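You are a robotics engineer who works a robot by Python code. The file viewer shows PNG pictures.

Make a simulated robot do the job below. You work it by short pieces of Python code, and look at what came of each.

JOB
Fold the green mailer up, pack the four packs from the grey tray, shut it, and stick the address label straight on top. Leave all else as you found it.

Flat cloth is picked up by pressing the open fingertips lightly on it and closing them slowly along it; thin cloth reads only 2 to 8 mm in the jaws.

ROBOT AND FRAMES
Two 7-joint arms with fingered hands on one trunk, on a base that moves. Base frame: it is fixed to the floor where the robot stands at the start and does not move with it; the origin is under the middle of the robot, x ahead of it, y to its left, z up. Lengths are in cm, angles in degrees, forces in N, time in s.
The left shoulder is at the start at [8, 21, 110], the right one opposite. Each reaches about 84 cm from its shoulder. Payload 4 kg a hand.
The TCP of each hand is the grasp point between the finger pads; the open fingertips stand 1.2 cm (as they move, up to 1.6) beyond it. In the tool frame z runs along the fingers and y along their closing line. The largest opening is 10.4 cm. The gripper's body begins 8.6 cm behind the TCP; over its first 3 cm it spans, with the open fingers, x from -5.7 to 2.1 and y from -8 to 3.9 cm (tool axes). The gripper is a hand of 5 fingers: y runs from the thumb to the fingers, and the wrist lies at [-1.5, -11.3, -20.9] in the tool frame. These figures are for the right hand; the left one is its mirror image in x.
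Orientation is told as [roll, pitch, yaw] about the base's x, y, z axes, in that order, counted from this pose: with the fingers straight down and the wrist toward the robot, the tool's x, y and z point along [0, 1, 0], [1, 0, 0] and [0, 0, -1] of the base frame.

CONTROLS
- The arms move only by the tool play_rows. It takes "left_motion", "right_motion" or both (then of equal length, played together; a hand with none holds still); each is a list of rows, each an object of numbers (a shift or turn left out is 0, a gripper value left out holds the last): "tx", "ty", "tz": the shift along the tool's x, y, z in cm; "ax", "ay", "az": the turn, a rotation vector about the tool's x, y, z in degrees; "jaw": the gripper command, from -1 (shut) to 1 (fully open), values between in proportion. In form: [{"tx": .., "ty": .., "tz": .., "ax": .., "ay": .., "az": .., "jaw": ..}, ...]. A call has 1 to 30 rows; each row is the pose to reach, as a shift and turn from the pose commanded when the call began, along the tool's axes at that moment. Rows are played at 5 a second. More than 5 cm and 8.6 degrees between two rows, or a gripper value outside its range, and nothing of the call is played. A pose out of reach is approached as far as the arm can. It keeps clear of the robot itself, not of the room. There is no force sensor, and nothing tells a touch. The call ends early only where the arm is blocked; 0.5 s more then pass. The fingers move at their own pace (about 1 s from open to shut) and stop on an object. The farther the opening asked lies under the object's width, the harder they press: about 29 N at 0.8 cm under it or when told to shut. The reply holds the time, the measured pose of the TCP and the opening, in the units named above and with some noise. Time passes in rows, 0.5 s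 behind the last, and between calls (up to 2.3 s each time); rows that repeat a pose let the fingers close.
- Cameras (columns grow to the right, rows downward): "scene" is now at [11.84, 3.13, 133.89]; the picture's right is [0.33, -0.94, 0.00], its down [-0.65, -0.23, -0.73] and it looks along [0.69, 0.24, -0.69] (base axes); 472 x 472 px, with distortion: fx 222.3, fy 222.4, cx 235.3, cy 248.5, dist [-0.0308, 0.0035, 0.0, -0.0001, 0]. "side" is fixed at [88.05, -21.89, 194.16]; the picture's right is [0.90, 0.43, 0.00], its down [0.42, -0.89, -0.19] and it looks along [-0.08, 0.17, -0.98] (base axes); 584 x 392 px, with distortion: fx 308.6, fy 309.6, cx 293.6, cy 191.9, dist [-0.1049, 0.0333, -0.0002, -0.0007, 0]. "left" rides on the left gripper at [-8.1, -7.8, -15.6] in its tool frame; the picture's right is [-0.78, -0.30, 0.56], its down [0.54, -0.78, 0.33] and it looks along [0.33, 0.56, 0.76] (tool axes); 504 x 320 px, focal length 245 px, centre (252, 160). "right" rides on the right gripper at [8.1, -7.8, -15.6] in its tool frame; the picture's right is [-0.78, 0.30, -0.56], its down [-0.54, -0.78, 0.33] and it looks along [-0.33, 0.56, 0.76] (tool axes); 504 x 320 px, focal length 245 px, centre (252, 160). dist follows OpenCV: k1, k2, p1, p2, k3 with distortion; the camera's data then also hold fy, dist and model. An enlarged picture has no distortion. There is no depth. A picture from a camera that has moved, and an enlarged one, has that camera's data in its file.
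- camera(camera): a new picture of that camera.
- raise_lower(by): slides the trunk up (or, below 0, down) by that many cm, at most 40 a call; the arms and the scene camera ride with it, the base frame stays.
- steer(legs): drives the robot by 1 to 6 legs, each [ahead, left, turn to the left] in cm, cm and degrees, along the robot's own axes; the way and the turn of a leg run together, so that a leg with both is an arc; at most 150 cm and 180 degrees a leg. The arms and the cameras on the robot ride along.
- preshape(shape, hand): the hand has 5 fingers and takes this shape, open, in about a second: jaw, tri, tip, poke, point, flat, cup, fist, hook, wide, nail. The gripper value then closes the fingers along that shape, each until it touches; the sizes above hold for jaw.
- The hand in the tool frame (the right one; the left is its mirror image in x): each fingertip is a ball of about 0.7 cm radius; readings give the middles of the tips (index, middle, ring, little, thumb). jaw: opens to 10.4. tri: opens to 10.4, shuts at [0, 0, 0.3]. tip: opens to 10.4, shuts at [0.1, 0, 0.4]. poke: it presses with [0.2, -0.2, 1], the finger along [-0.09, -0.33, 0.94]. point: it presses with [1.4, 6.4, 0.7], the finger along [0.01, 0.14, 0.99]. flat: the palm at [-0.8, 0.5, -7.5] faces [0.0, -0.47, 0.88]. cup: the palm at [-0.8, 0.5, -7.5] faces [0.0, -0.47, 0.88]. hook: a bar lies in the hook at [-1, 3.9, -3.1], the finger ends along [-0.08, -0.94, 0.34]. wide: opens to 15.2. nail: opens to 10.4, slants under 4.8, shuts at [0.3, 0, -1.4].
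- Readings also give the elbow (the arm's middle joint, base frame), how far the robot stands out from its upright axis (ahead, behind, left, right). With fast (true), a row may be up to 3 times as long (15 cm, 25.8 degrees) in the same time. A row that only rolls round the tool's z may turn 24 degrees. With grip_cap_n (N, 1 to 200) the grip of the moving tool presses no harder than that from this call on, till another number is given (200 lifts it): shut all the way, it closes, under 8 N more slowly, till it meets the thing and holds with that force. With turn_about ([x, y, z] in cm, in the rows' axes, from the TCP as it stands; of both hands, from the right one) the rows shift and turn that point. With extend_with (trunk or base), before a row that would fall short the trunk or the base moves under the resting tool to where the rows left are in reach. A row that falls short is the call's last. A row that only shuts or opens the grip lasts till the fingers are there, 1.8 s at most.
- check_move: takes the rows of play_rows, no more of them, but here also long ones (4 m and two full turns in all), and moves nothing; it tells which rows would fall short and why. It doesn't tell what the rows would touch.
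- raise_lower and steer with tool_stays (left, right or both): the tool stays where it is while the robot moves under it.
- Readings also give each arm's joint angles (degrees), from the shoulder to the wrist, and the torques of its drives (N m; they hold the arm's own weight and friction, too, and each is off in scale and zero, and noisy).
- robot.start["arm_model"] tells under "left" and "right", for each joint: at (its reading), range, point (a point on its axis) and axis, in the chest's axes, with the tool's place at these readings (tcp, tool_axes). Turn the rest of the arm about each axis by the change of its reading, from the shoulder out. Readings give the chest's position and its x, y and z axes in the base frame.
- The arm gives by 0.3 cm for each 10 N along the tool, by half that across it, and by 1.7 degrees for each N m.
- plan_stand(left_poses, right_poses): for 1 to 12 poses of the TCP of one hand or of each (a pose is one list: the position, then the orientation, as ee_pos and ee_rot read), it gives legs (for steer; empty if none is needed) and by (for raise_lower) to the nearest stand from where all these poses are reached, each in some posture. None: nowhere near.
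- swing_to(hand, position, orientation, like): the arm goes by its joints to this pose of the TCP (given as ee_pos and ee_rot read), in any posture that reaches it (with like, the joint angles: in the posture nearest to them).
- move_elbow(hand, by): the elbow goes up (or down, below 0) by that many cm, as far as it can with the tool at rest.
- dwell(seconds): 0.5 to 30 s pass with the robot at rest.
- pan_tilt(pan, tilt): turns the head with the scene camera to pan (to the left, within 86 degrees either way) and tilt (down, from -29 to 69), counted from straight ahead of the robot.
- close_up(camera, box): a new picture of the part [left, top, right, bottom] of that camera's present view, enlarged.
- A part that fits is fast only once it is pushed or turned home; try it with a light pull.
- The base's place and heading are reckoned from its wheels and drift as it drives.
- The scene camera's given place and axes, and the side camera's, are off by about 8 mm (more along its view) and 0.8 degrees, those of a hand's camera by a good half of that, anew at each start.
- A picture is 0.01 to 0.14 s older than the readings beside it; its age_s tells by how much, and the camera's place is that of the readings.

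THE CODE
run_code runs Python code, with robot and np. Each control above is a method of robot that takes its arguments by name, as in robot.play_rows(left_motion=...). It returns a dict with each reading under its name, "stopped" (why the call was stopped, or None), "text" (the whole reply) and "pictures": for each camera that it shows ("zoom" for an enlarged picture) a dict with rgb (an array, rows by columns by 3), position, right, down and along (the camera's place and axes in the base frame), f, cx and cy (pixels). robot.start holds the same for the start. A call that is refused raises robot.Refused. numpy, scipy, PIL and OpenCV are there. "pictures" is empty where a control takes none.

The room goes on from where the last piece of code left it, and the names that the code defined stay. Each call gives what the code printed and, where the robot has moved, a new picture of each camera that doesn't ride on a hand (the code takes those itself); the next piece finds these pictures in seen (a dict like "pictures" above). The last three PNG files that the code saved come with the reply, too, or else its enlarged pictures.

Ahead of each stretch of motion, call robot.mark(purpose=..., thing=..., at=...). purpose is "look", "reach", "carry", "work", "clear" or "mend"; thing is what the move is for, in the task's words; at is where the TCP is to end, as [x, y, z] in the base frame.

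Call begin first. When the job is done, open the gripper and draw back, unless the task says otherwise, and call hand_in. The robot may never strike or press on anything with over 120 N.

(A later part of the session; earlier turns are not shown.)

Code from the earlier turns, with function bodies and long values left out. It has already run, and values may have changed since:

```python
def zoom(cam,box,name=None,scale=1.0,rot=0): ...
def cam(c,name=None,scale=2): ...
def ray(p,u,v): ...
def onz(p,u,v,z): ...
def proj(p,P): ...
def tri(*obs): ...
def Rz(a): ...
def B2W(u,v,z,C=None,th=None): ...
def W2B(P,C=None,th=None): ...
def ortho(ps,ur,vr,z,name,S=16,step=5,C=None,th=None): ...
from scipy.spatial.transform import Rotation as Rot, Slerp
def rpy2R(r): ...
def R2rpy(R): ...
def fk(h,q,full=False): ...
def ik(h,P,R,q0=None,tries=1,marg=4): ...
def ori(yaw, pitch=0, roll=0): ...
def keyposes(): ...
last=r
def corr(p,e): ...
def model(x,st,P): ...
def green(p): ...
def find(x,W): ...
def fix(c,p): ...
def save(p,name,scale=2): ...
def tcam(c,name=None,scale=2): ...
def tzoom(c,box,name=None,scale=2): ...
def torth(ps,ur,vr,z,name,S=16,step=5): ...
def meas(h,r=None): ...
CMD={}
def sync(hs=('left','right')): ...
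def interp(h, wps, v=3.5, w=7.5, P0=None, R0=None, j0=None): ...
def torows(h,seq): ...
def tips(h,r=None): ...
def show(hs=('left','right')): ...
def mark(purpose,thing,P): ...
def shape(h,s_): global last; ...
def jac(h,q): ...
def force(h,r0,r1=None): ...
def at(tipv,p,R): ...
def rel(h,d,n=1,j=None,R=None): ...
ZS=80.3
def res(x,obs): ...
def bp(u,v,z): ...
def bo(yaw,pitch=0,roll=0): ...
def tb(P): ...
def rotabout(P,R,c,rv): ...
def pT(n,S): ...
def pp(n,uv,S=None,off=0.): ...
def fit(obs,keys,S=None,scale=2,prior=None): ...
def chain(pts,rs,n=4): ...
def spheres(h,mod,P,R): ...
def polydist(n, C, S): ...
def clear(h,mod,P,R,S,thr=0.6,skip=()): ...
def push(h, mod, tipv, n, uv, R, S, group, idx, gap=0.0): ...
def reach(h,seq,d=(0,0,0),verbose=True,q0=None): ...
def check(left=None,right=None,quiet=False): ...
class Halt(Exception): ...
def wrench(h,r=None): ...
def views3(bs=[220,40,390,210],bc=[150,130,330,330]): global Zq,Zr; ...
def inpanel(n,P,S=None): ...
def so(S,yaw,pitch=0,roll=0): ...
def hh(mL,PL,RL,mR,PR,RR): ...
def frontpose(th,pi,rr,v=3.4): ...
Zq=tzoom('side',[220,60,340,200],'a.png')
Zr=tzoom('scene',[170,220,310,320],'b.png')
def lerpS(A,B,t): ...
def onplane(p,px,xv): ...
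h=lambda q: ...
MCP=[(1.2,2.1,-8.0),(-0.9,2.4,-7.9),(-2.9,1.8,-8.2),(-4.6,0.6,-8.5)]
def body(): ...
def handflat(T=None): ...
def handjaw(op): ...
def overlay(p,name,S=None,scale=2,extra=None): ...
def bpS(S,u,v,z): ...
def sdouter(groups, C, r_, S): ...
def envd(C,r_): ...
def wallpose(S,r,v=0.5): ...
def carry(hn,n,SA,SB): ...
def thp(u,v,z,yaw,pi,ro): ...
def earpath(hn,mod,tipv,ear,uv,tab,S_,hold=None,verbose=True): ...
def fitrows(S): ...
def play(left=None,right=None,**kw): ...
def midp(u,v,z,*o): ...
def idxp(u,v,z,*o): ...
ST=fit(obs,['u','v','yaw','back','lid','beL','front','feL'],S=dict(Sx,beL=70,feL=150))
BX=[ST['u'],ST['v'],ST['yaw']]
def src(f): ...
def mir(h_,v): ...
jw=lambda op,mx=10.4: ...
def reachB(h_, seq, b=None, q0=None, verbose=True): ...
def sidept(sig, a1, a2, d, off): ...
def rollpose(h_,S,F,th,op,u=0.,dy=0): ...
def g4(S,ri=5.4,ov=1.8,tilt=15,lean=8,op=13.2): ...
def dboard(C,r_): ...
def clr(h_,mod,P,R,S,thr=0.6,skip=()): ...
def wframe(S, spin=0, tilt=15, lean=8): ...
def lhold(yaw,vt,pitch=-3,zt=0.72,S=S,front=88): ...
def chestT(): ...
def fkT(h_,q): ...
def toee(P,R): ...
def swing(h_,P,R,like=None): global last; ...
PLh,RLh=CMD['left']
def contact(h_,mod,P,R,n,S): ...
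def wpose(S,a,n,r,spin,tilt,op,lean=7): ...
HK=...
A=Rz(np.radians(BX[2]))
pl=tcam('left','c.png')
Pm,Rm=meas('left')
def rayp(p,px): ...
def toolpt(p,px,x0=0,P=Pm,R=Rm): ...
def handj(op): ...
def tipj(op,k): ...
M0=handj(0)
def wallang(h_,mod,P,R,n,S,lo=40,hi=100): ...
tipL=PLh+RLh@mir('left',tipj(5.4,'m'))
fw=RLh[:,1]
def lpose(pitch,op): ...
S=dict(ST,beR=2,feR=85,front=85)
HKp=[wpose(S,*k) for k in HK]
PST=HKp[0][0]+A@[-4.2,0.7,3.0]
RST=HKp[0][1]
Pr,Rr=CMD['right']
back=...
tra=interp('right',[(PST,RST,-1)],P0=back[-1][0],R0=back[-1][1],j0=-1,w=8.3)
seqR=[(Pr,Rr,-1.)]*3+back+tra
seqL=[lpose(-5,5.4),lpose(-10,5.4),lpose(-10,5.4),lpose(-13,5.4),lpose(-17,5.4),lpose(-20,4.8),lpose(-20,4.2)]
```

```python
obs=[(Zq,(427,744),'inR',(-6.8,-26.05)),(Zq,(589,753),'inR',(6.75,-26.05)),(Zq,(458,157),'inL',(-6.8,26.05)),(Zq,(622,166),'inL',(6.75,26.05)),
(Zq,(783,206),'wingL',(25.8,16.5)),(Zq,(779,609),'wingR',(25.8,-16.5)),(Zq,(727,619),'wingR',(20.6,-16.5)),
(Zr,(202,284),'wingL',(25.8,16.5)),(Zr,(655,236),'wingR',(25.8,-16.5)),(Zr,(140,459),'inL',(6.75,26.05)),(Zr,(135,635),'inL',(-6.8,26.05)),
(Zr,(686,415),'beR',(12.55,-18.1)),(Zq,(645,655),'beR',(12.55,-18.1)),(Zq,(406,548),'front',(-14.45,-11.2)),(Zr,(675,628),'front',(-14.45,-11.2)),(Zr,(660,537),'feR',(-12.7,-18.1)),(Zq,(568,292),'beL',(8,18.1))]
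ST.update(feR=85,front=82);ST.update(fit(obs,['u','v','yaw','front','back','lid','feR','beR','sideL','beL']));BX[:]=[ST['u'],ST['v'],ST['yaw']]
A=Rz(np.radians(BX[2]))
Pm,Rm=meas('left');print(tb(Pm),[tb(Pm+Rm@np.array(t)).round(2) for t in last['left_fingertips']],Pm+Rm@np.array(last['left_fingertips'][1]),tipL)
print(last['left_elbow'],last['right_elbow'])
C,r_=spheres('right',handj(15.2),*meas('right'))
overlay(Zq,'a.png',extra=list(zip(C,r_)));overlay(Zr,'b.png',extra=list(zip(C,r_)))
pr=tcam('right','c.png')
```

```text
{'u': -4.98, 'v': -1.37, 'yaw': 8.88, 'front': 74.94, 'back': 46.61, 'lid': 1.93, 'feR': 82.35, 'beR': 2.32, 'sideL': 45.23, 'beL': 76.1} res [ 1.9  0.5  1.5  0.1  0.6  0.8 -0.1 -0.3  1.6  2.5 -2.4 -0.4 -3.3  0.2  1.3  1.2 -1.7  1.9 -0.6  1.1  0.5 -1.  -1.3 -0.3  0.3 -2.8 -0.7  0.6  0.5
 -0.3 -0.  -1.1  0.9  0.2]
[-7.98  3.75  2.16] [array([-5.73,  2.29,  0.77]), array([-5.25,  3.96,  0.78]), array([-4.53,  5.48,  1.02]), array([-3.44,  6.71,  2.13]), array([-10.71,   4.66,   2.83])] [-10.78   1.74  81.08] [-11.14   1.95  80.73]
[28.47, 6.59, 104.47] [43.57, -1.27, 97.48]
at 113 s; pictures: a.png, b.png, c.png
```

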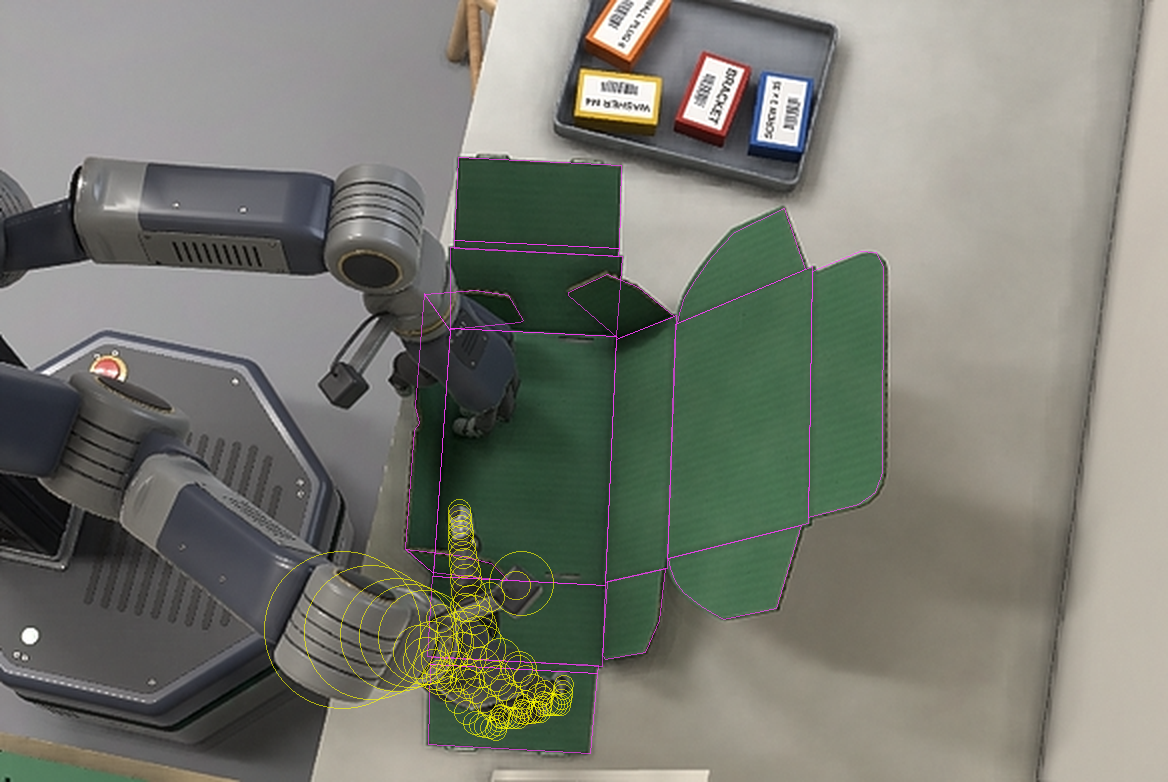

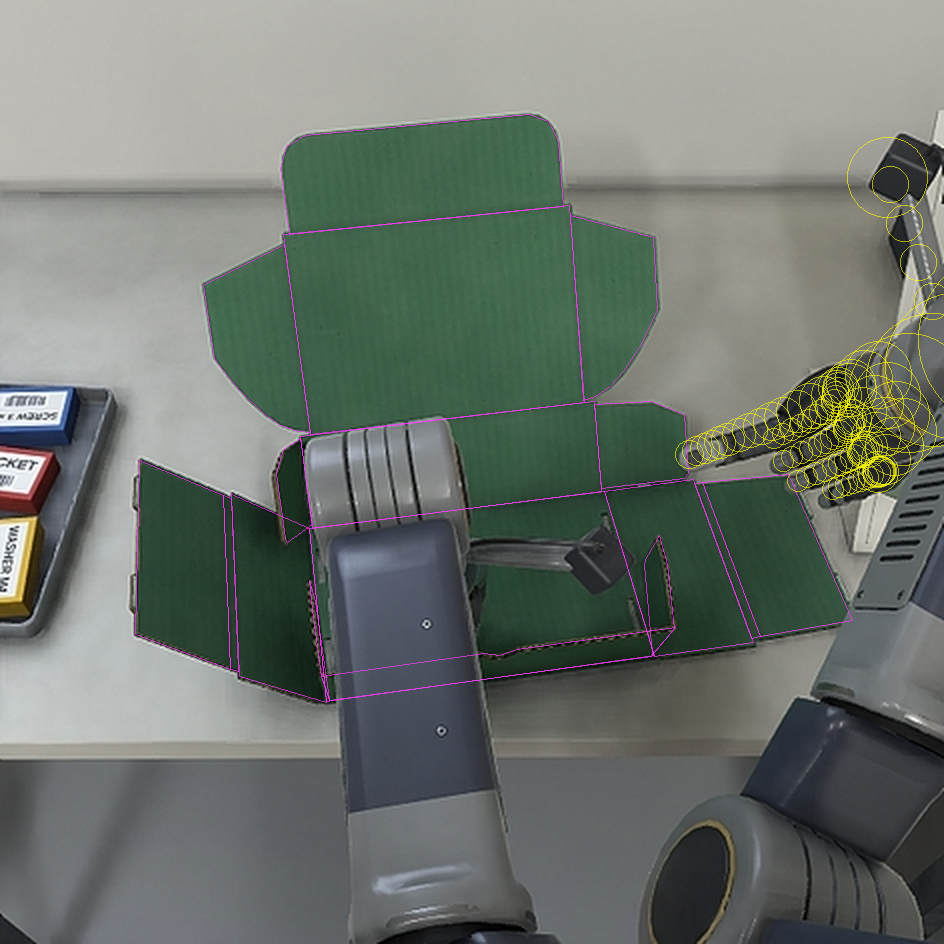

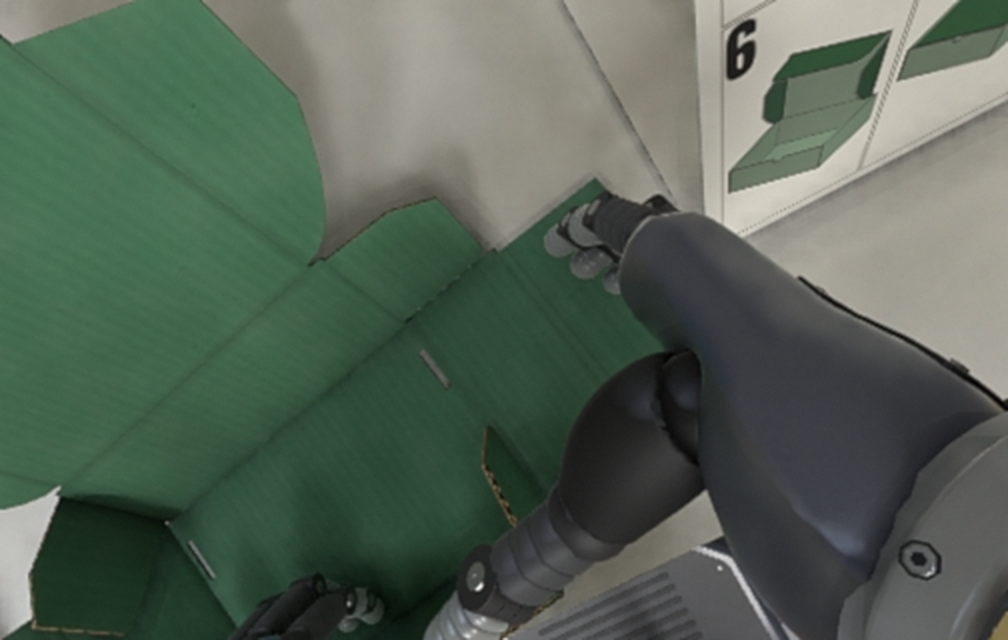

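```python
Pm,Rm=meas('left');pl=tcam('left','a.png')
C,r_=spheres('left',handj(4.2),Pm,Rm)
overlay(pl,'a.png',extra=list(zip(C,r_))[-16:])
print(clr('left',handj(4.2),Pm,Rm,ST,1.5))
z1=tzoom('side',[268,108,298,138],'b.png')
print(last['text'])
```

```text
{'base': (0.12, 51), 'front': (0.05, 86), 'table': (0.32, 51)}
clock: 113.0
left_ee_pos: [60.07, 17.4, 82.46]
left_ee_rot: [-0.7, 19.6, 2.6]
left_gripper_width: 4.17
left_shape: jaw
left_fingertips: [[-0.62, 2.92, 0.44], [1.12, 2.82, 0.45], [2.79, 2.9, 0.14], [4.3, 3.1, -1.12], [-0.05, -2.94, 0.34]]
left_joint angles: [103.0, -54.5, -93.5, 86.4, -48.2, -74.3, -18.8]
left_joint torques: [0.1, -7.59, -2.25, 1.76, 0.02, 0.33, 0.0]
left_elbow: [28.47, 6.59, 104.47]
right_ee_pos: [74.74, 2.3, 91.95]
right_ee_rot: [34.1, 37.3, -31.4]
right_gripper_width: 14.44
right_shape: wide
right_fingertips: [[0.65, 7.82, -0.98], [-1.16, 7.8, -0.93], [-2.81, 7.85, -1.26], [-4.7, 7.2, -3.15], [-0.03, -7.89, -1.1]]
right_joint angles: [-18.3, 38.3, 40.9, 87.4, -2.1, -101.8, 45.1]
right_joint torques: [0.5, 10.69, -1.44, 5.56, 0.42, 0.47, -0.11]
right_elbow: [43.57, -1.27, 97.48]
trunk travel left (down, up): [-59.5, 24.5]
robot x, y, heading: [16.39, 7.15, 12.6]
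stands out: [61.4, 27.0, 29.3, 33.0]
chest position: [16.9, 7.13, 122.02]
chest axes: [[0.9746, 0.2241, -0.0015], [-0.2241, 0.9746, 0.0007], [0.0016, -0.0004, 1.0]]
head pan, tilt: [0.1, 55.0]
at 113 s; pictures: a.png, b.png
```

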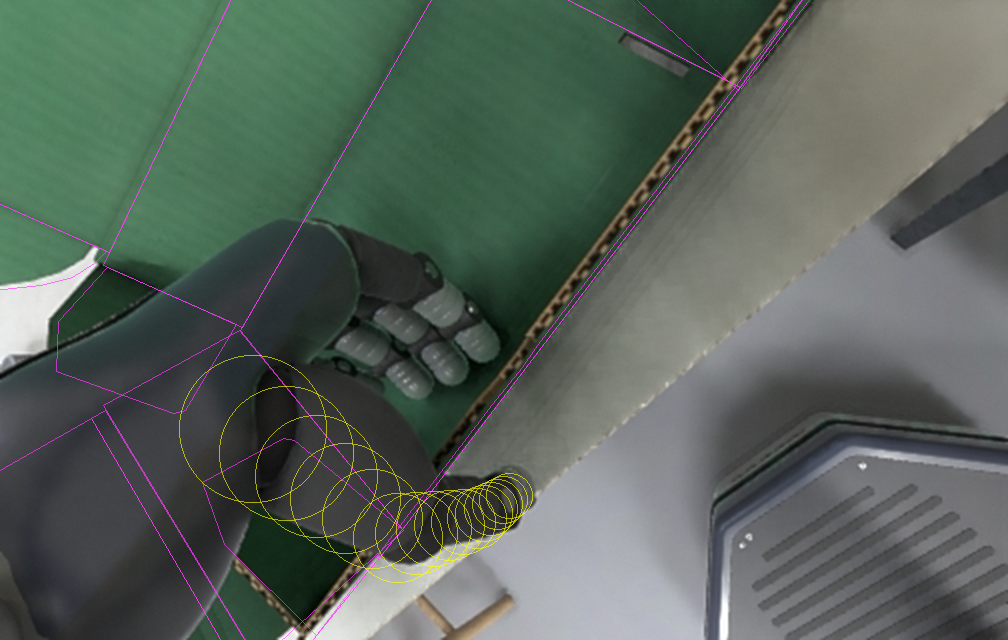

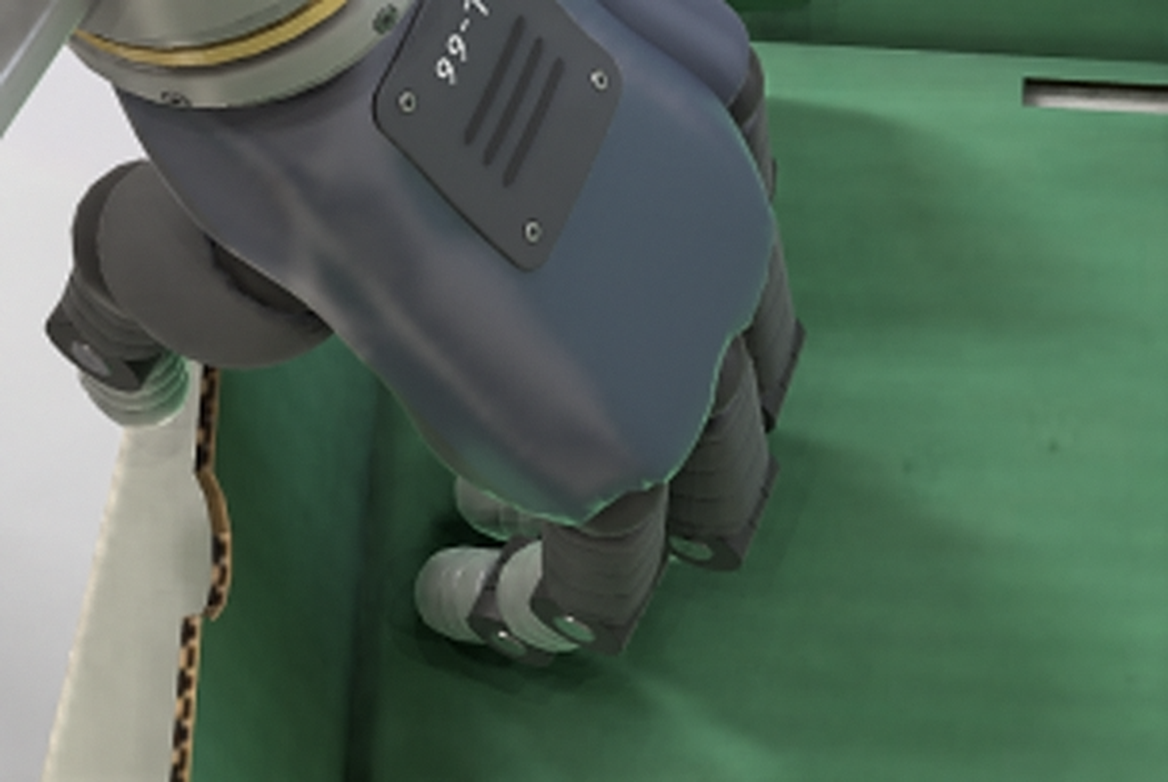

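```python
Pl,Rl=CMD['left'];Rp=ori(-10.4,-8)
Pp=bp(-7.4,4.0,0);Pp[2]=ZS+0.77+0.45
mark('mend','green mailer: grip the front wall',Pp)
last=robot.move_elbow(hand='left',by=-12);show(['left']);print(last['left_elbow'],last['right_elbow'])
pin=interp('left',[(Pl+(Pp-Pl)*0.5+[0,0,0.1],ori(-10.4,-14),jw(2.4)),(Pp,Rp,jw(0.9)),(Pp,Rp,-1)])
Pq=Pp+np.array([-1.9,2.9,0.05]);Rq=ori(-13,-8)
mv=interp('left',[(Pq,Rq,-1,3),(Pq+[0,0,-0.65],Rq,-1)],P0=Pp,R0=Rp,j0=-1)
play(left=pin+mv)
print(last['left_fingertips'])
views3()
```

```text
left pos [-13.41   1.07  82.42] err [ 0.16 -0.21  0.37] rerr [-0.72 -0.27 -0.02] w 4.19 
   q [ 106.1  -42.6 -108.5   86.2  -37.1  -82.4   -9.7] tq [ 0.64 -7.37 -1.52  3.   -0.07  0.27 -0.13]
[27.92, 11.17, 99.71] [43.57, -1.27, 97.48]
left pos [-14.74   4.11  81.55] err [ 0.07 -0.23  0.63] rerr [-0.5  -0.4   0.16] w 0.72 
   q [ 90.1 -31.7 -95.5  99.7 -25.  -72.3 -13.3] tq [ 1.18 -2.79  0.88  0.48 -0.84 -0.64 -0.28]
[[-0.68, 1.02, 0.3], [1.04, 0.68, 0.2], [2.71, 0.51, -0.06], [4.34, 0.7, -1.2], [-0.31, -0.45, -0.01]]
at 117 s; pictures: scene, side, a.png, b.png
```

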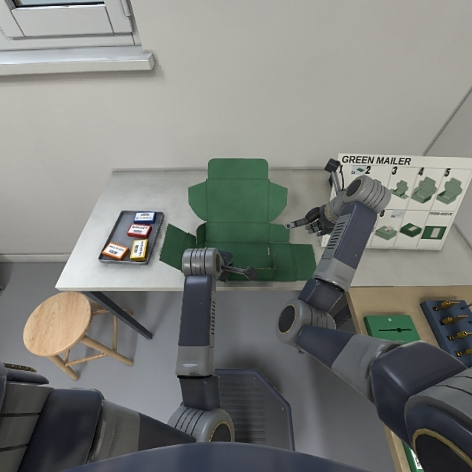

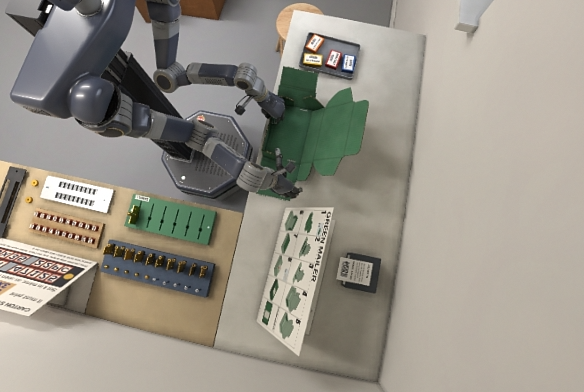

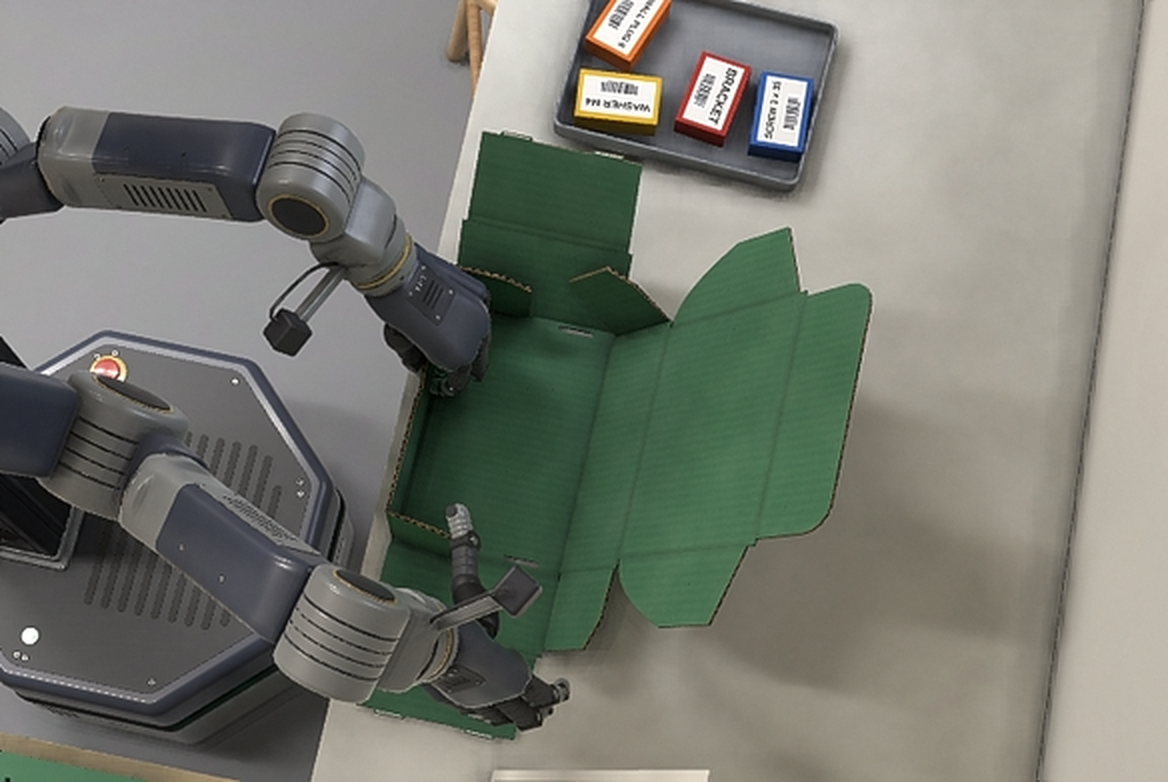

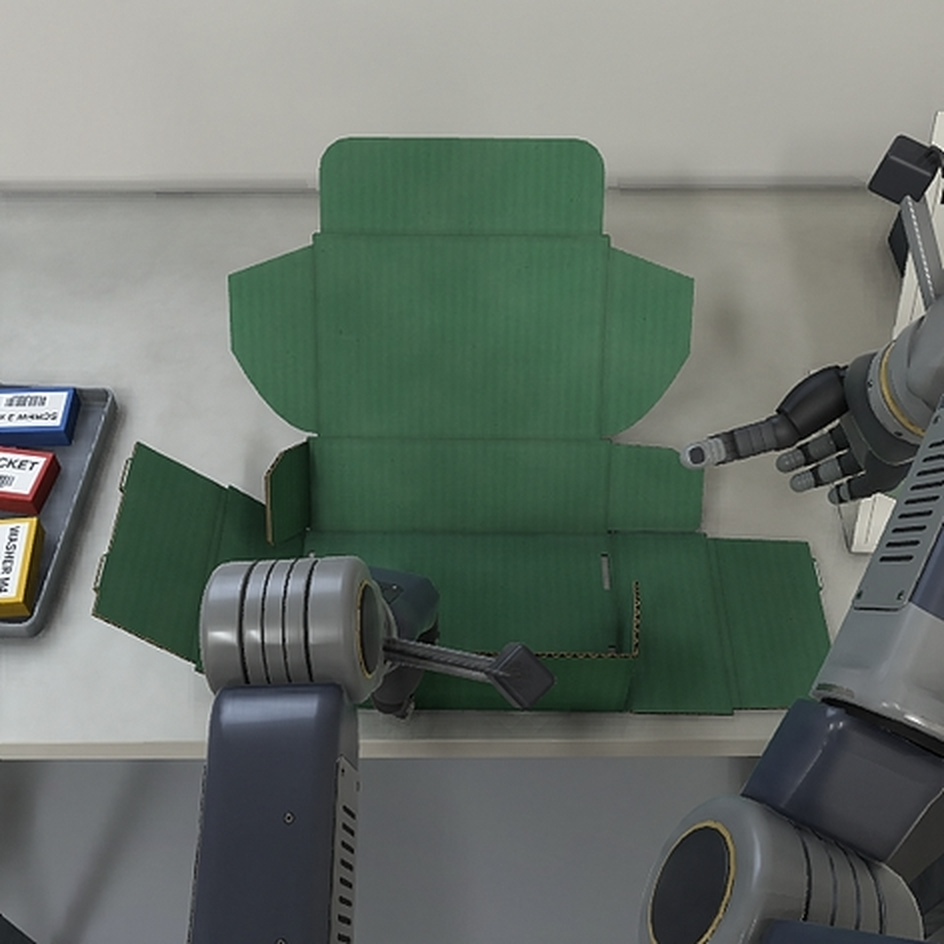

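```python
obs=[(Zq,(513,739),'inR',(6.75,-26.05)),(Zq,(483,131),'inL',(-6.8,26.05)),(Zq,(641,164),'inL',(6.75,26.05)),
(Zq,(790,228),'wingL',(25.8,16.5)),(Zq,(710,625),'wingR',(25.8,-16.5)),(Zq,(656,626),'wingR',(20.6,-16.5)),
(Zr,(228,275),'wingL',(25.8,16.5)),(Zr,(694,278),'wingR',(25.8,-16.5)),(Zr,(137,441),'inL',(6.75,26.05)),(Zr,(92,615),'inL',(-6.8,26.05)),(Zr,(808,541),'inR',(6.75,-26.05)),
(Zq,(584,649),'beR',(12.55,-18.1)),(Zq,(388,512),'front',(-14.45,-11.2)),(Zr,(636,655),'front',(-14.45,-11.2)),(Zr,(638,581),'feR',(-12.7,-18.1)),(Zq,(571,281),'beL',(8,18.1)),(Zr,(734,714),'sideR',(-7.45,-18.55))]
ST.update(fit(obs,['u','v','yaw','front','back','lid','feR','beR','sideL','beL']));BX[:]=[ST['u'],ST['v'],ST['yaw']]
A=Rz(np.radians(BX[2]));PLh,RLh=CMD['left']
overlay(Zq,'a.png');overlay(Zr,'b.png')
Pm,Rm=meas('left');print(tb(Pm),[tb(Pm+Rm@np.array(t)).round(2) for t in last['left_fingertips']])
print(tb(CMD['right'][0]+CMD['right'][1]@tipj(15.2,'i')))
```

```text
{'u': -7.1, 'v': -0.1, 'yaw': -0.89, 'front': 91.78, 'back': 49.66, 'lid': -1.51, 'feR': 81.97, 'beR': -1.03, 'sideL': 44.38, 'beL': 73.5} res [ 1.4  0.5  0.2  1.   1.2  0.8 -0.4  2.1 -2.8 -1.4  1.2  0.3  2.5  2.  -1.3  2.5 -0.5  2.3  1.5 -0.8 -2.3  0.6 -0.1  0.3 -0.6 -0.2  0.3 -0.6 -0.
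  0.2 -0.4 -0.2 -2.7 -2.6]
[-7.7   4.09  1.25] [array([-6.89,  3.22,  0.82]), array([-6.85,  4.98,  0.96]), array([-6.64,  6.64,  1.22]), array([-5.97,  8.17,  2.32]), array([-8.2 ,  3.88,  1.32])]
[  9.74 -22.07   7.85]
at 117 s; pictures: a.png, b.png
```

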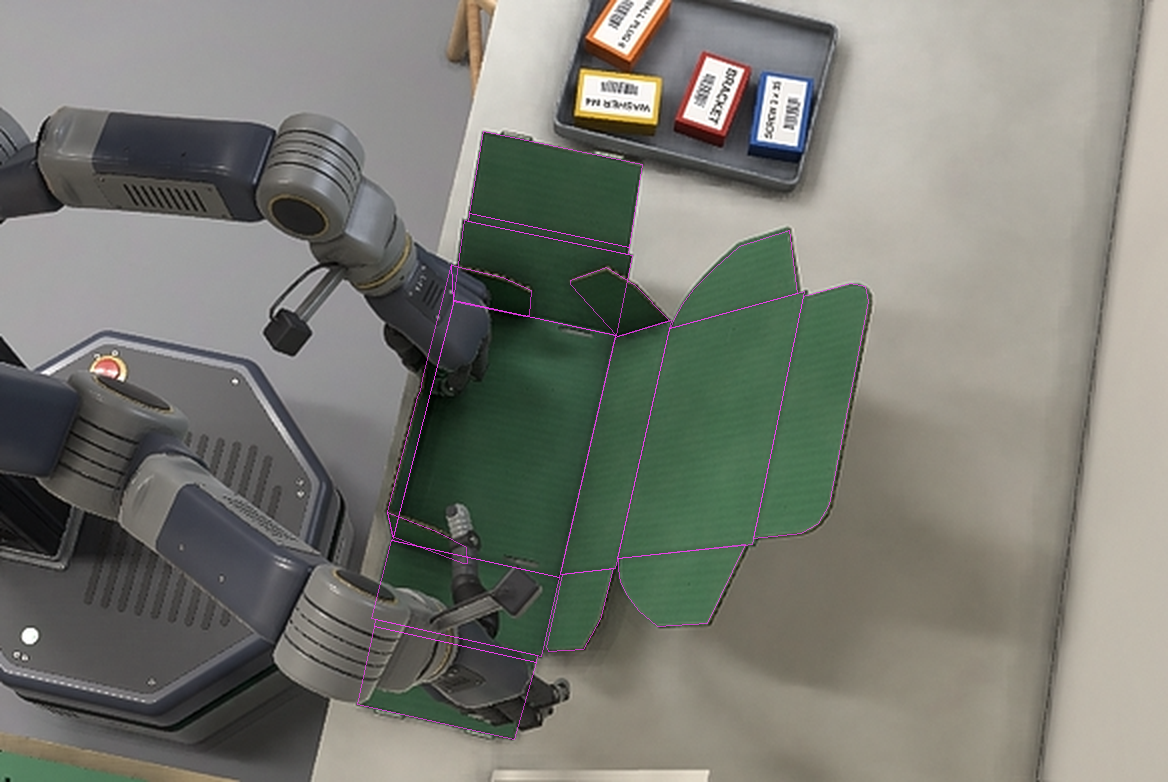

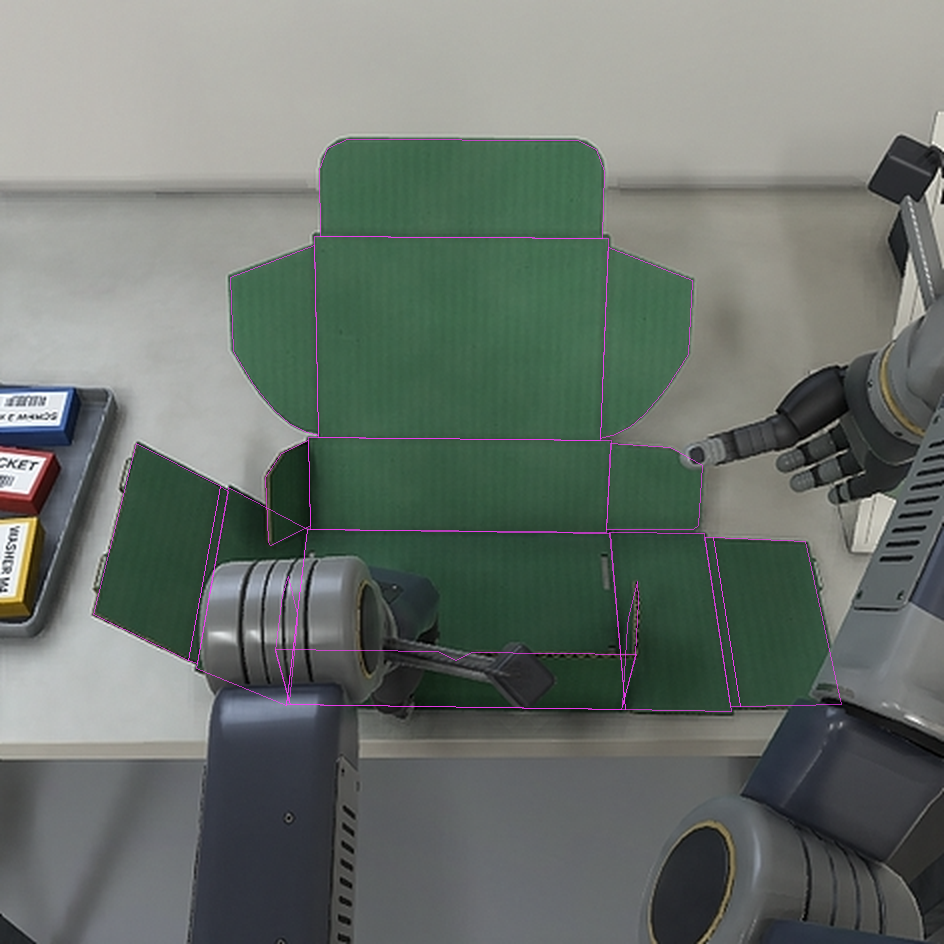

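```python
ST.update(back=48.3,lid=0.3,feL=88,beR=0)
ML=handj(0)
S=dict(ST)
HK=[(8.9,-1.8,4.8,33,22,12),(8.2,0.9,4.4,28,22,11),(6.0,0.9,4.4,24,22,11),(4.8,-0.4,4.5,19,22,11.6),(3.3,-0.9,4.6,13,22,12.4),(1.5,0.3,4.9,7,23,13.3),(-0.2,1.3,5.2,2,24,14.3),(-1.8,1.25,5.5,0,25,15.2)]
HKp=[]
for k in HK:
    x=wpose(S,*k,lean=8.5);HKp.append(x);mod=handj(k[-1]);C,r_=spheres('right',mod,x[0],x[1])
    for ph in np.arange(0,120,1.):
        S2=dict(S,beR=ph);d,z,ins=polydist('beR',C,S2)
        if (d-r_-0.1).min()>0 and not (ins&(z>0)&(z<2)).any(): break
    i=int((d-r_).argmin())
    print(k,'ear',ph,i,inpanel('beR',C[i],S2).round(1),clr('right',mod,x[0],x[1],S2,0.5,skip=('beR',)),hh(ML,PLh,RLh,mod,x[0],x[1]))
MW=handj(15.2);RS_=[]
for b,t,r,ln in ((55,26,5.5,9),(63,27,5.5,10),(71,28,5.5,11),(78,28,5.5,11.5),(83,28,5.5,11.5),(87,28,5.5,11.5),(87,28,5.5,8.5)):
    S2=dict(S,back=b,beR=50);R=wframe(S2,0,t,ln)
    P=push('right',MW,tipj(15.2,'i'),'back',(7.35+r,-9.3),R,S2,['back'],np.arange(26,65));RS_.append((P,R,1.0))
    print(b,tb(P+R@tipj(15.2,'t')).round(2),tb(P+R@tipj(15.2,'i')).round(2),clr('right',MW,P,R,S2,0.6),hh(ML,PLh,RLh,MW,P,R))
Q,E=reachB('right',HKp+RS_);print([fkT('right',q)[2][3].round(0) for q in Q[::3]],W2B(last['left_elbow']))
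print(check(right=HKp+RS_[:1]))
```

```text
(8.9, -1.8, 4.8, 33, 22, 12) ear 0.0 38 [ 12.1 -20.1   1.8] {'board': (3.7, 43)} 15.31
(8.2, 0.9, 4.4, 28, 22, 11) ear 0.0 38 [ 11.7 -19.4  -0.9] {'table': (0.41, 64), 'board': (2.4, 69)} 16.28
(6.0, 0.9, 4.4, 24, 22, 11) ear 5.0 64 [  8.7 -18.5  -0.7] {'table': (0.35, 64), 'board': (3.7, 69)} 14.94
(4.8, -0.4, 4.5, 19, 22, 11.6) ear 18.0 64 [  8.8 -17.4  -0.9] {} 14.27
(3.3, -0.9, 4.6, 13, 22, 12.4) ear 30.0 38 [ 12.  -14.5  -0.9] {} 13.92
(1.5, 0.3, 4.9, 7, 23, 13.3) ear 22.0 38 [ 12.2 -12.5  -0.8] {} 13.69
(-0.2, 1.3, 5.2, 2, 24, 14.3) ear 29.0 54 [ 12.3 -18.6  -0.9] {'back': (0.41, 51), 'table': (0.37, 64)} 13.51
(-1.8, 1.25, 5.5, 0, 25, 15.2) ear 47.0 8 [ 13.2 -19.1  -0.7] {'back': (0.25, 64), 'wingR': (-0.24, 31)} 12.87
55 [-1.58 -9.65 14.4 ] [11.34 -9.3   3.82] {'back': (-0.0, 64), 'lid': (0.58, 36), 'beR': (0.0, 64), 'wingR': (-0.42, 31)} 11.95
63 [-3.31 -9.66 13.24] [10.8  -9.3   4.31] {'back': (0.0, 64), 'beR': (0.0, 64), 'wingR': (-0.5, 31)} 11.17
71 [-4.89 -9.67 11.88] [10.2  -9.3   4.74] {'back': (0.01, 64), 'beR': (0.01, 64), 'wingR': (-0.55, 31)} 10.63
78 [-6.21 -9.67 10.44] [ 9.59 -9.3   5.05] {'back': (-0.02, 64), 'beR': (-0.02, 64), 'wingR': (-0.54, 31)} 10.36
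83 [-7.08 -9.67  9.22] [ 9.13 -9.3   5.22] {'back': (-0.02, 64), 'beR': (-0.02, 64), 'wingR': (-0.54, 31)} 10.33
87 [-7.69 -9.67  8.19] [ 8.76 -9.3   5.33] {'front': (0.44, 93), 'back': (-0.02, 64), 'beR': (-0.02, 64), 'wingR': (-0.54, 31)} 10.42
87 [-7.97 -9.67  7.33] [ 8.61 -9.3   5.34] {'front': (-0.24, 91), 'back': (-0.02, 64), 'lid': (0.51, 36), 'feR': (0.11, 90), 'beR': (-0.02, 64), 'wingR': (-0.56, 31)} 10.51
right err [0. 0. 0. 0. 0. 0. 0. 0. 0. 0. 0. 0. 0. 0. 0.] q0 [-20.  32.  45.  86.   5. -93.  49.] qN [-17.  13.  36.  82.  53. -74.   1.]
[array([-37., -14.,  96.]), array([-35., -15.,  97.]), array([-32., -16.,  99.]), array([-36., -16.,  96.]), array([-43., -17.,  93.])] [-52.08   6.64  96.37]
True
at 117 s; pictures: scene, side
```

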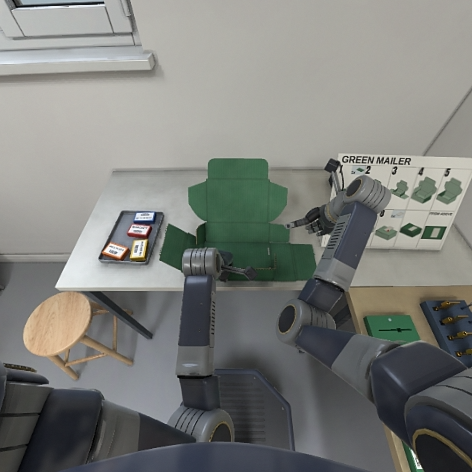

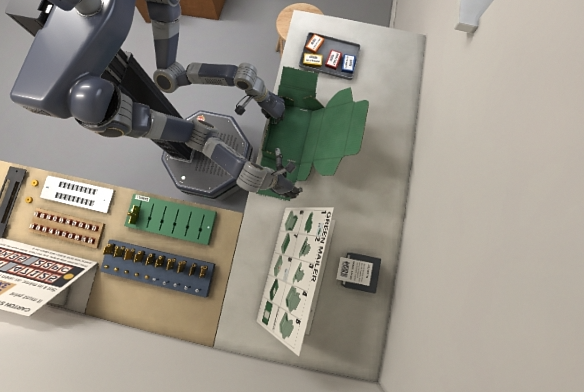

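```python
def g3(S,b,t,r,ln,ov):
    S2=dict(S,back=b,beR=50);R=wframe(S2,0,t,ln)
    P=push('right',MW,tipj(15.2,'i'),'back',(7.35+r,-11.2+ov),R,S2,['back'],np.arange(26,65));return (P,R,1.0),S2
for t,r,ln,ov in ((22,5.1,10,1.6),(18,5.3,9.5,1.5),(20,5.2,10,1.3),(25,4.8,11,1.4),(15,5.5,9,1.4)):
    x,S2=g3(ST,87,t,r,ln,ov);P,R=x[:2];C,r_=spheres('right',MW,P,R)
    d,z,ins=polydist('front',C,S2);i=int((d-r_).argmin());L=inpanel('front',C[i],S2)
    print(t,r,ln,ov,tb(P+R@tipj(15.2,'t')).round(2),clr('right',MW,P,R,S2,0.8),'normal',np.degrees(np.arctan2(-L[2],-L[0]-14.45)).round(),[round(polydist('back',C[[k]],S2)[0][0]-0.82,2) for k in (38,51,64)])
    x,S2=g3(ST,49,t,r,ln,ov);print('    start',clr('right',MW,x[0],x[1],S2,0.8))
```

```text
22 5.1 10 1.6 [-7.84 -9.92  7.32] {'front': (-0.36, 91), 'back': (-0.02, 64), 'feR': (-0.11, 90), 'beR': (-0.02, 64), 'wingR': (0.37, 31)} normal 12.0 [np.float64(0.25), np.float64(0.06), np.float64(-0.02)]
    start {'back': (-0.02, 64), 'beR': (-0.02, 64), 'wingR': (0.37, 31), 'sideR': (0.78, 77), 'table': (0.45, 64)}
18 5.3 9.5 1.5 [-7.85 -9.98  7.36] {'front': (-0.37, 91), 'back': (-0.0, 64), 'feR': (-0.16, 90), 'beR': (0.0, 64), 'wingR': (0.52, 32), 'sideR': (0.73, 77)} normal 15.0 [np.float64(0.25), np.float64(0.07), np.float64(-0.0)]
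    start {'back': (-0.0, 64), 'beR': (0.0, 64), 'wingR': (0.52, 32), 'sideR': (0.7, 77), 'table': (0.46, 77)}
20 5.2 10 1.3 [ -7.84 -10.2    7.41] {'front': (-0.3, 91), 'back': (0.0, 64), 'feR': (-0.11, 91), 'beR': (0.0, 64), 'wingR': (0.59, 32), 'sideR': (0.77, 77)} normal 12.0 [np.float64(0.25), np.float64(0.06), np.float64(0.0)]
    start {'back': (0.0, 64), 'beR': (0.0, 64), 'wingR': (0.59, 32), 'sideR': (0.74, 77), 'table': (0.49, 64)}
25 4.8 11 1.4 [ -7.86 -10.14   7.33] {'front': (-0.32, 91), 'back': (-0.02, 64), 'feR': (-0.1, 91), 'beR': (-0.02, 64), 'wingR': (0.49, 31), 'sideR': (0.75, 77)} normal 13.0 [np.float64(0.2), np.float64(-0.01), np.float64(-0.02)]
    start {'back': (-0.02, 64), 'beR': (-0.02, 64), 'wingR': (0.49, 31), 'sideR': (0.72, 77), 'table': (0.35, 64)}
15 5.5 9 1.4 [ -7.86 -10.05   7.4 ] {'front': (-0.35, 91), 'back': (0.02, 64), 'feR': (-0.18, 90), 'beR': (0.03, 64), 'wingR': (0.6, 32), 'sideR': (0.72, 77)} normal 16.0 [np.float64(0.25), np.float64(0.08), np.float64(0.02)]
    start {'back': (0.02, 64), 'beR': (0.03, 64), 'wingR': (0.6, 32), 'sideR': (0.69, 77), 'table': (0.45, 77)}
at 117 s; pictures: none, as the robot has not moved
```

```python
HK=[(8.9,-1.8,4.8,33,22,12),(8.2,0.95,4.5,28,22,11),(6.0,0.95,4.5,24,22,11),(4.8,-0.4,4.6,19,21,11.6),(3.3,-0.9,4.7,13,21,12.4),(1.5,0.3,4.9,7,20,13.3),(-0.1,1.3,5.3,2,20,14.3),(-1.5,1.25,5.35,0,20,15.2)]
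HKp=[wpose(ST,*k,lean=9+i/7) for i,k in enumerate(HK)]
RS_=[g3(ST,b,20,5.25,ln,1.5)[0] for b,ln in ((54,10.5),(61,11),(68,11.5),(75,12),(81,12.5),(85,13))]
ap=interp('right',[HKp[0]],v=3.5)
mark('work','green mailer: raise the back wall',RS_[-1][0])
r0=last
play(right=ap+HKp[1:]+RS_)
print(last['right_fingertips'],last['right_gripper_width']);show(['left'])
views3()
pr=tcam('right','c.png')
```

```text
right pos [-6.35 -8.8  86.31] err [ 0.11 -0.05 -0.17] rerr [-0.29  0.21 -0.23] w 15.09 
   q [-28.6  21.1  59.1  77.6  46.9 -83.6   2. ] tq [-0.61  7.39 -1.32  5.93  1.43 -0.64 -0.23]
[[0.59, 8.42, -1.32], [-1.12, 8.4, -1.43], [-2.78, 8.38, -1.65], [-4.62, 7.64, -3.69], [-0.03, -8.4, -1.45]] 15.09
left pos [-14.8    4.28  81.51] err [ 0.01 -0.06  0.59] rerr [-0.44 -0.62  0.54] w 0.67 
   q [ 90.2 -31.6 -95.3  99.7 -25.1 -72.3 -13.4] tq [-0.36 -3.78 -0.08  0.29 -0.03 -0.64 -0.17]
at 120 s; pictures: scene, side, a.png, b.png, c.png
```

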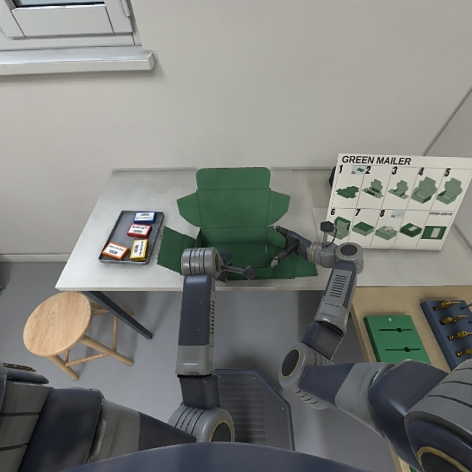

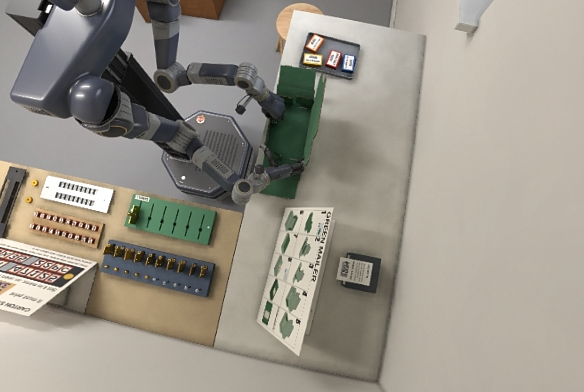

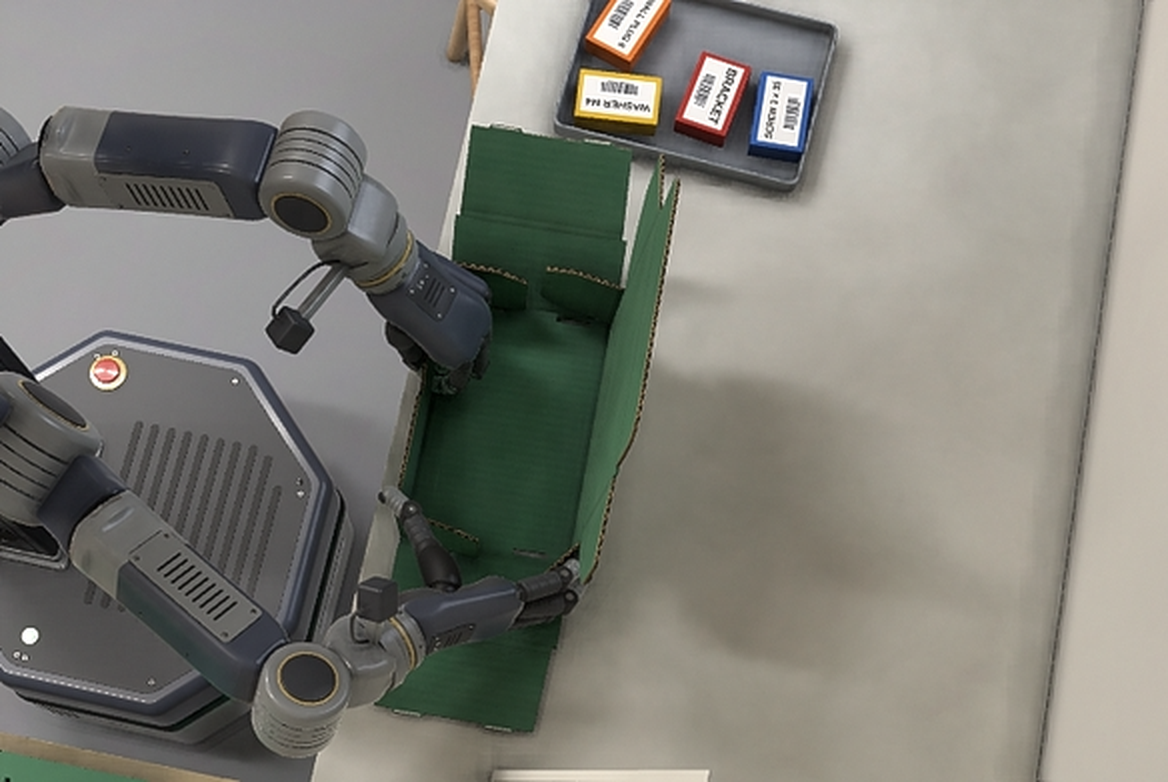

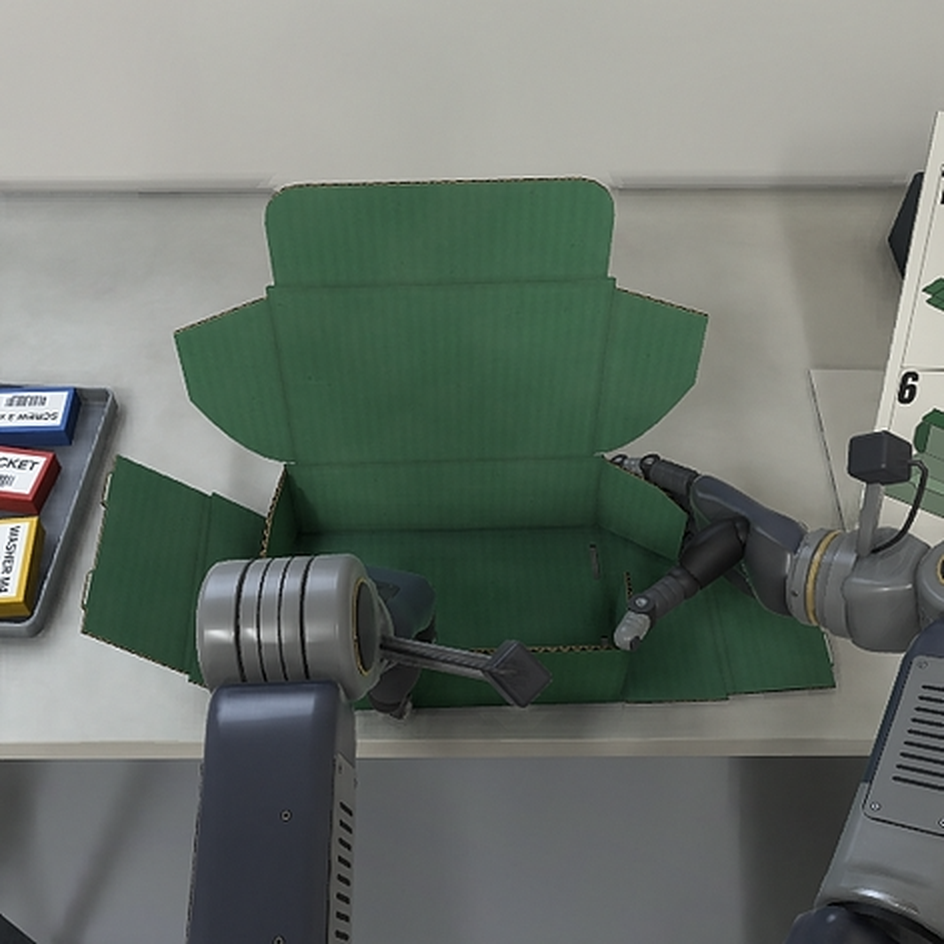

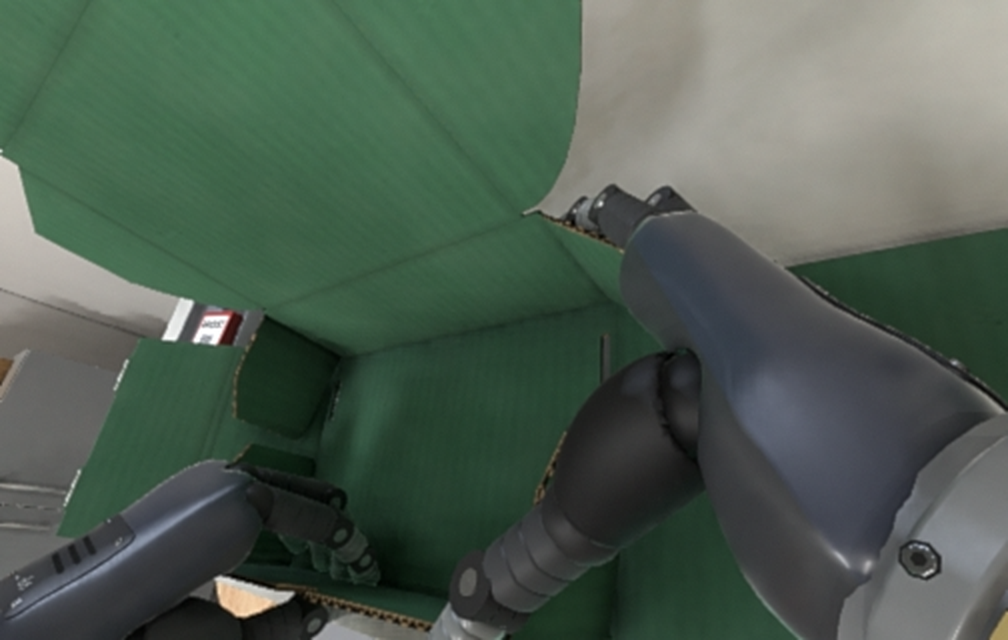

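```python
obs=[(Zq,(532,731),'inR',(6.75,-26.05)),(Zq,(472,125),'inL',(-6.8,26.05)),(Zq,(631,151),'inL',(6.75,26.05)),(Zq,(378,706),'inR',(-6.8,-26.05)),
(Zq,(663,157),'wingL',(25.8,16.5)),
(Zr,(174,331),'wingL',(25.8,16.5)),(Zr,(708,315),'wingR',(25.8,-16.5)),(Zr,(118,456),'inL',(6.75,26.05)),(Zr,(82,632),'inL',(-6.8,26.05)),(Zr,(834,686),'inR',(-6.8,-26.05)),
(Zr,(287,463),'back',(14.35,11.2)),(Zr,(607,456),'back',(14.35,-11.2)),(Zr,(598,524),'back',(7.35,-11.2)),(Zr,(628,572),'feR',(-12.7,-18.1)),(Zq,(548,269),'beL',(12.55,18.1)),(Zr,(727,698),'sideR',(-7.45,-18.55)),(Zr,(686,511),'beR',(12.55,-18.1)),(Zr,(680,560),'beR',(8,-18.1)),(Zr,(500,651),'front',(-14.45,-3.2)),(Zq,(404,470),'front',(-14.45,-6.6))]
ST.update(back=83,beR=45);ST.update(fit(obs,['u','v','yaw','front','back','lid','feR','beR','sideL','beL']));BX[:]=[ST['u'],ST['v'],ST['yaw']]
A=Rz(np.radians(BX[2]))
Pm,Rm=meas('right');print(tb(Pm),[tb(Pm+Rm@np.array(t)).round(2) for t in last['right_fingertips']])
print(clr('right',MW,Pm,Rm,ST,0.8))
C,r_=spheres('right',MW,Pm,Rm);ex=[(C[i],r_[i]) for i in (38,51,64,77,len(C)-1,len(C)-6,len(C)-11)]
z1=tzoom('side',[262,140,318,190],'c.png');overlay(z1,'a.png',extra=ex);z2=tzoom('scene',[260,215,320,280],'c.png');overlay(z2,'b.png',extra=ex);overlay(pr,'c.png',extra=ex)
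```

```text
{'u': -7.01, 'v': 0.41, 'yaw': 2.14, 'front': 91.02, 'back': 81.39, 'lid': 2.26, 'feR': 83.17, 'beR': 37.58, 'sideL': 42.57, 'beL': 79.32} res [  1.7   1.9   0.1   2.2   1.1   1.1  -2.8  -0.1   3.1   2.7   4.3   2.7  -1.9   3.8  -0.4   2.5   2.    0.1   0.8  -1.2  -0.    2.1  -3.8  -0.5
  -3.8   1.7  -0.    0.    1.2   0.5   0.3  -0.9   1.3   1.5  -2.4  -2.3   5.2  -0.7   1.6 -11.1]
[ 0.31 -9.23  6.01] [array([  8.63, -10.75,   4.78]), array([  8.16, -11.42,   3.27]), array([  7.7 , -12.17,   1.85]), array([  6.58, -14.66,   1.06]), array([ -7.74, -10.13,   8.67])]
{'back': (-0.57, 51), 'beR': (-0.57, 51), 'sideR': (0.69, 77)}
at 120 s; pictures: a.png, b.png, c.png
```

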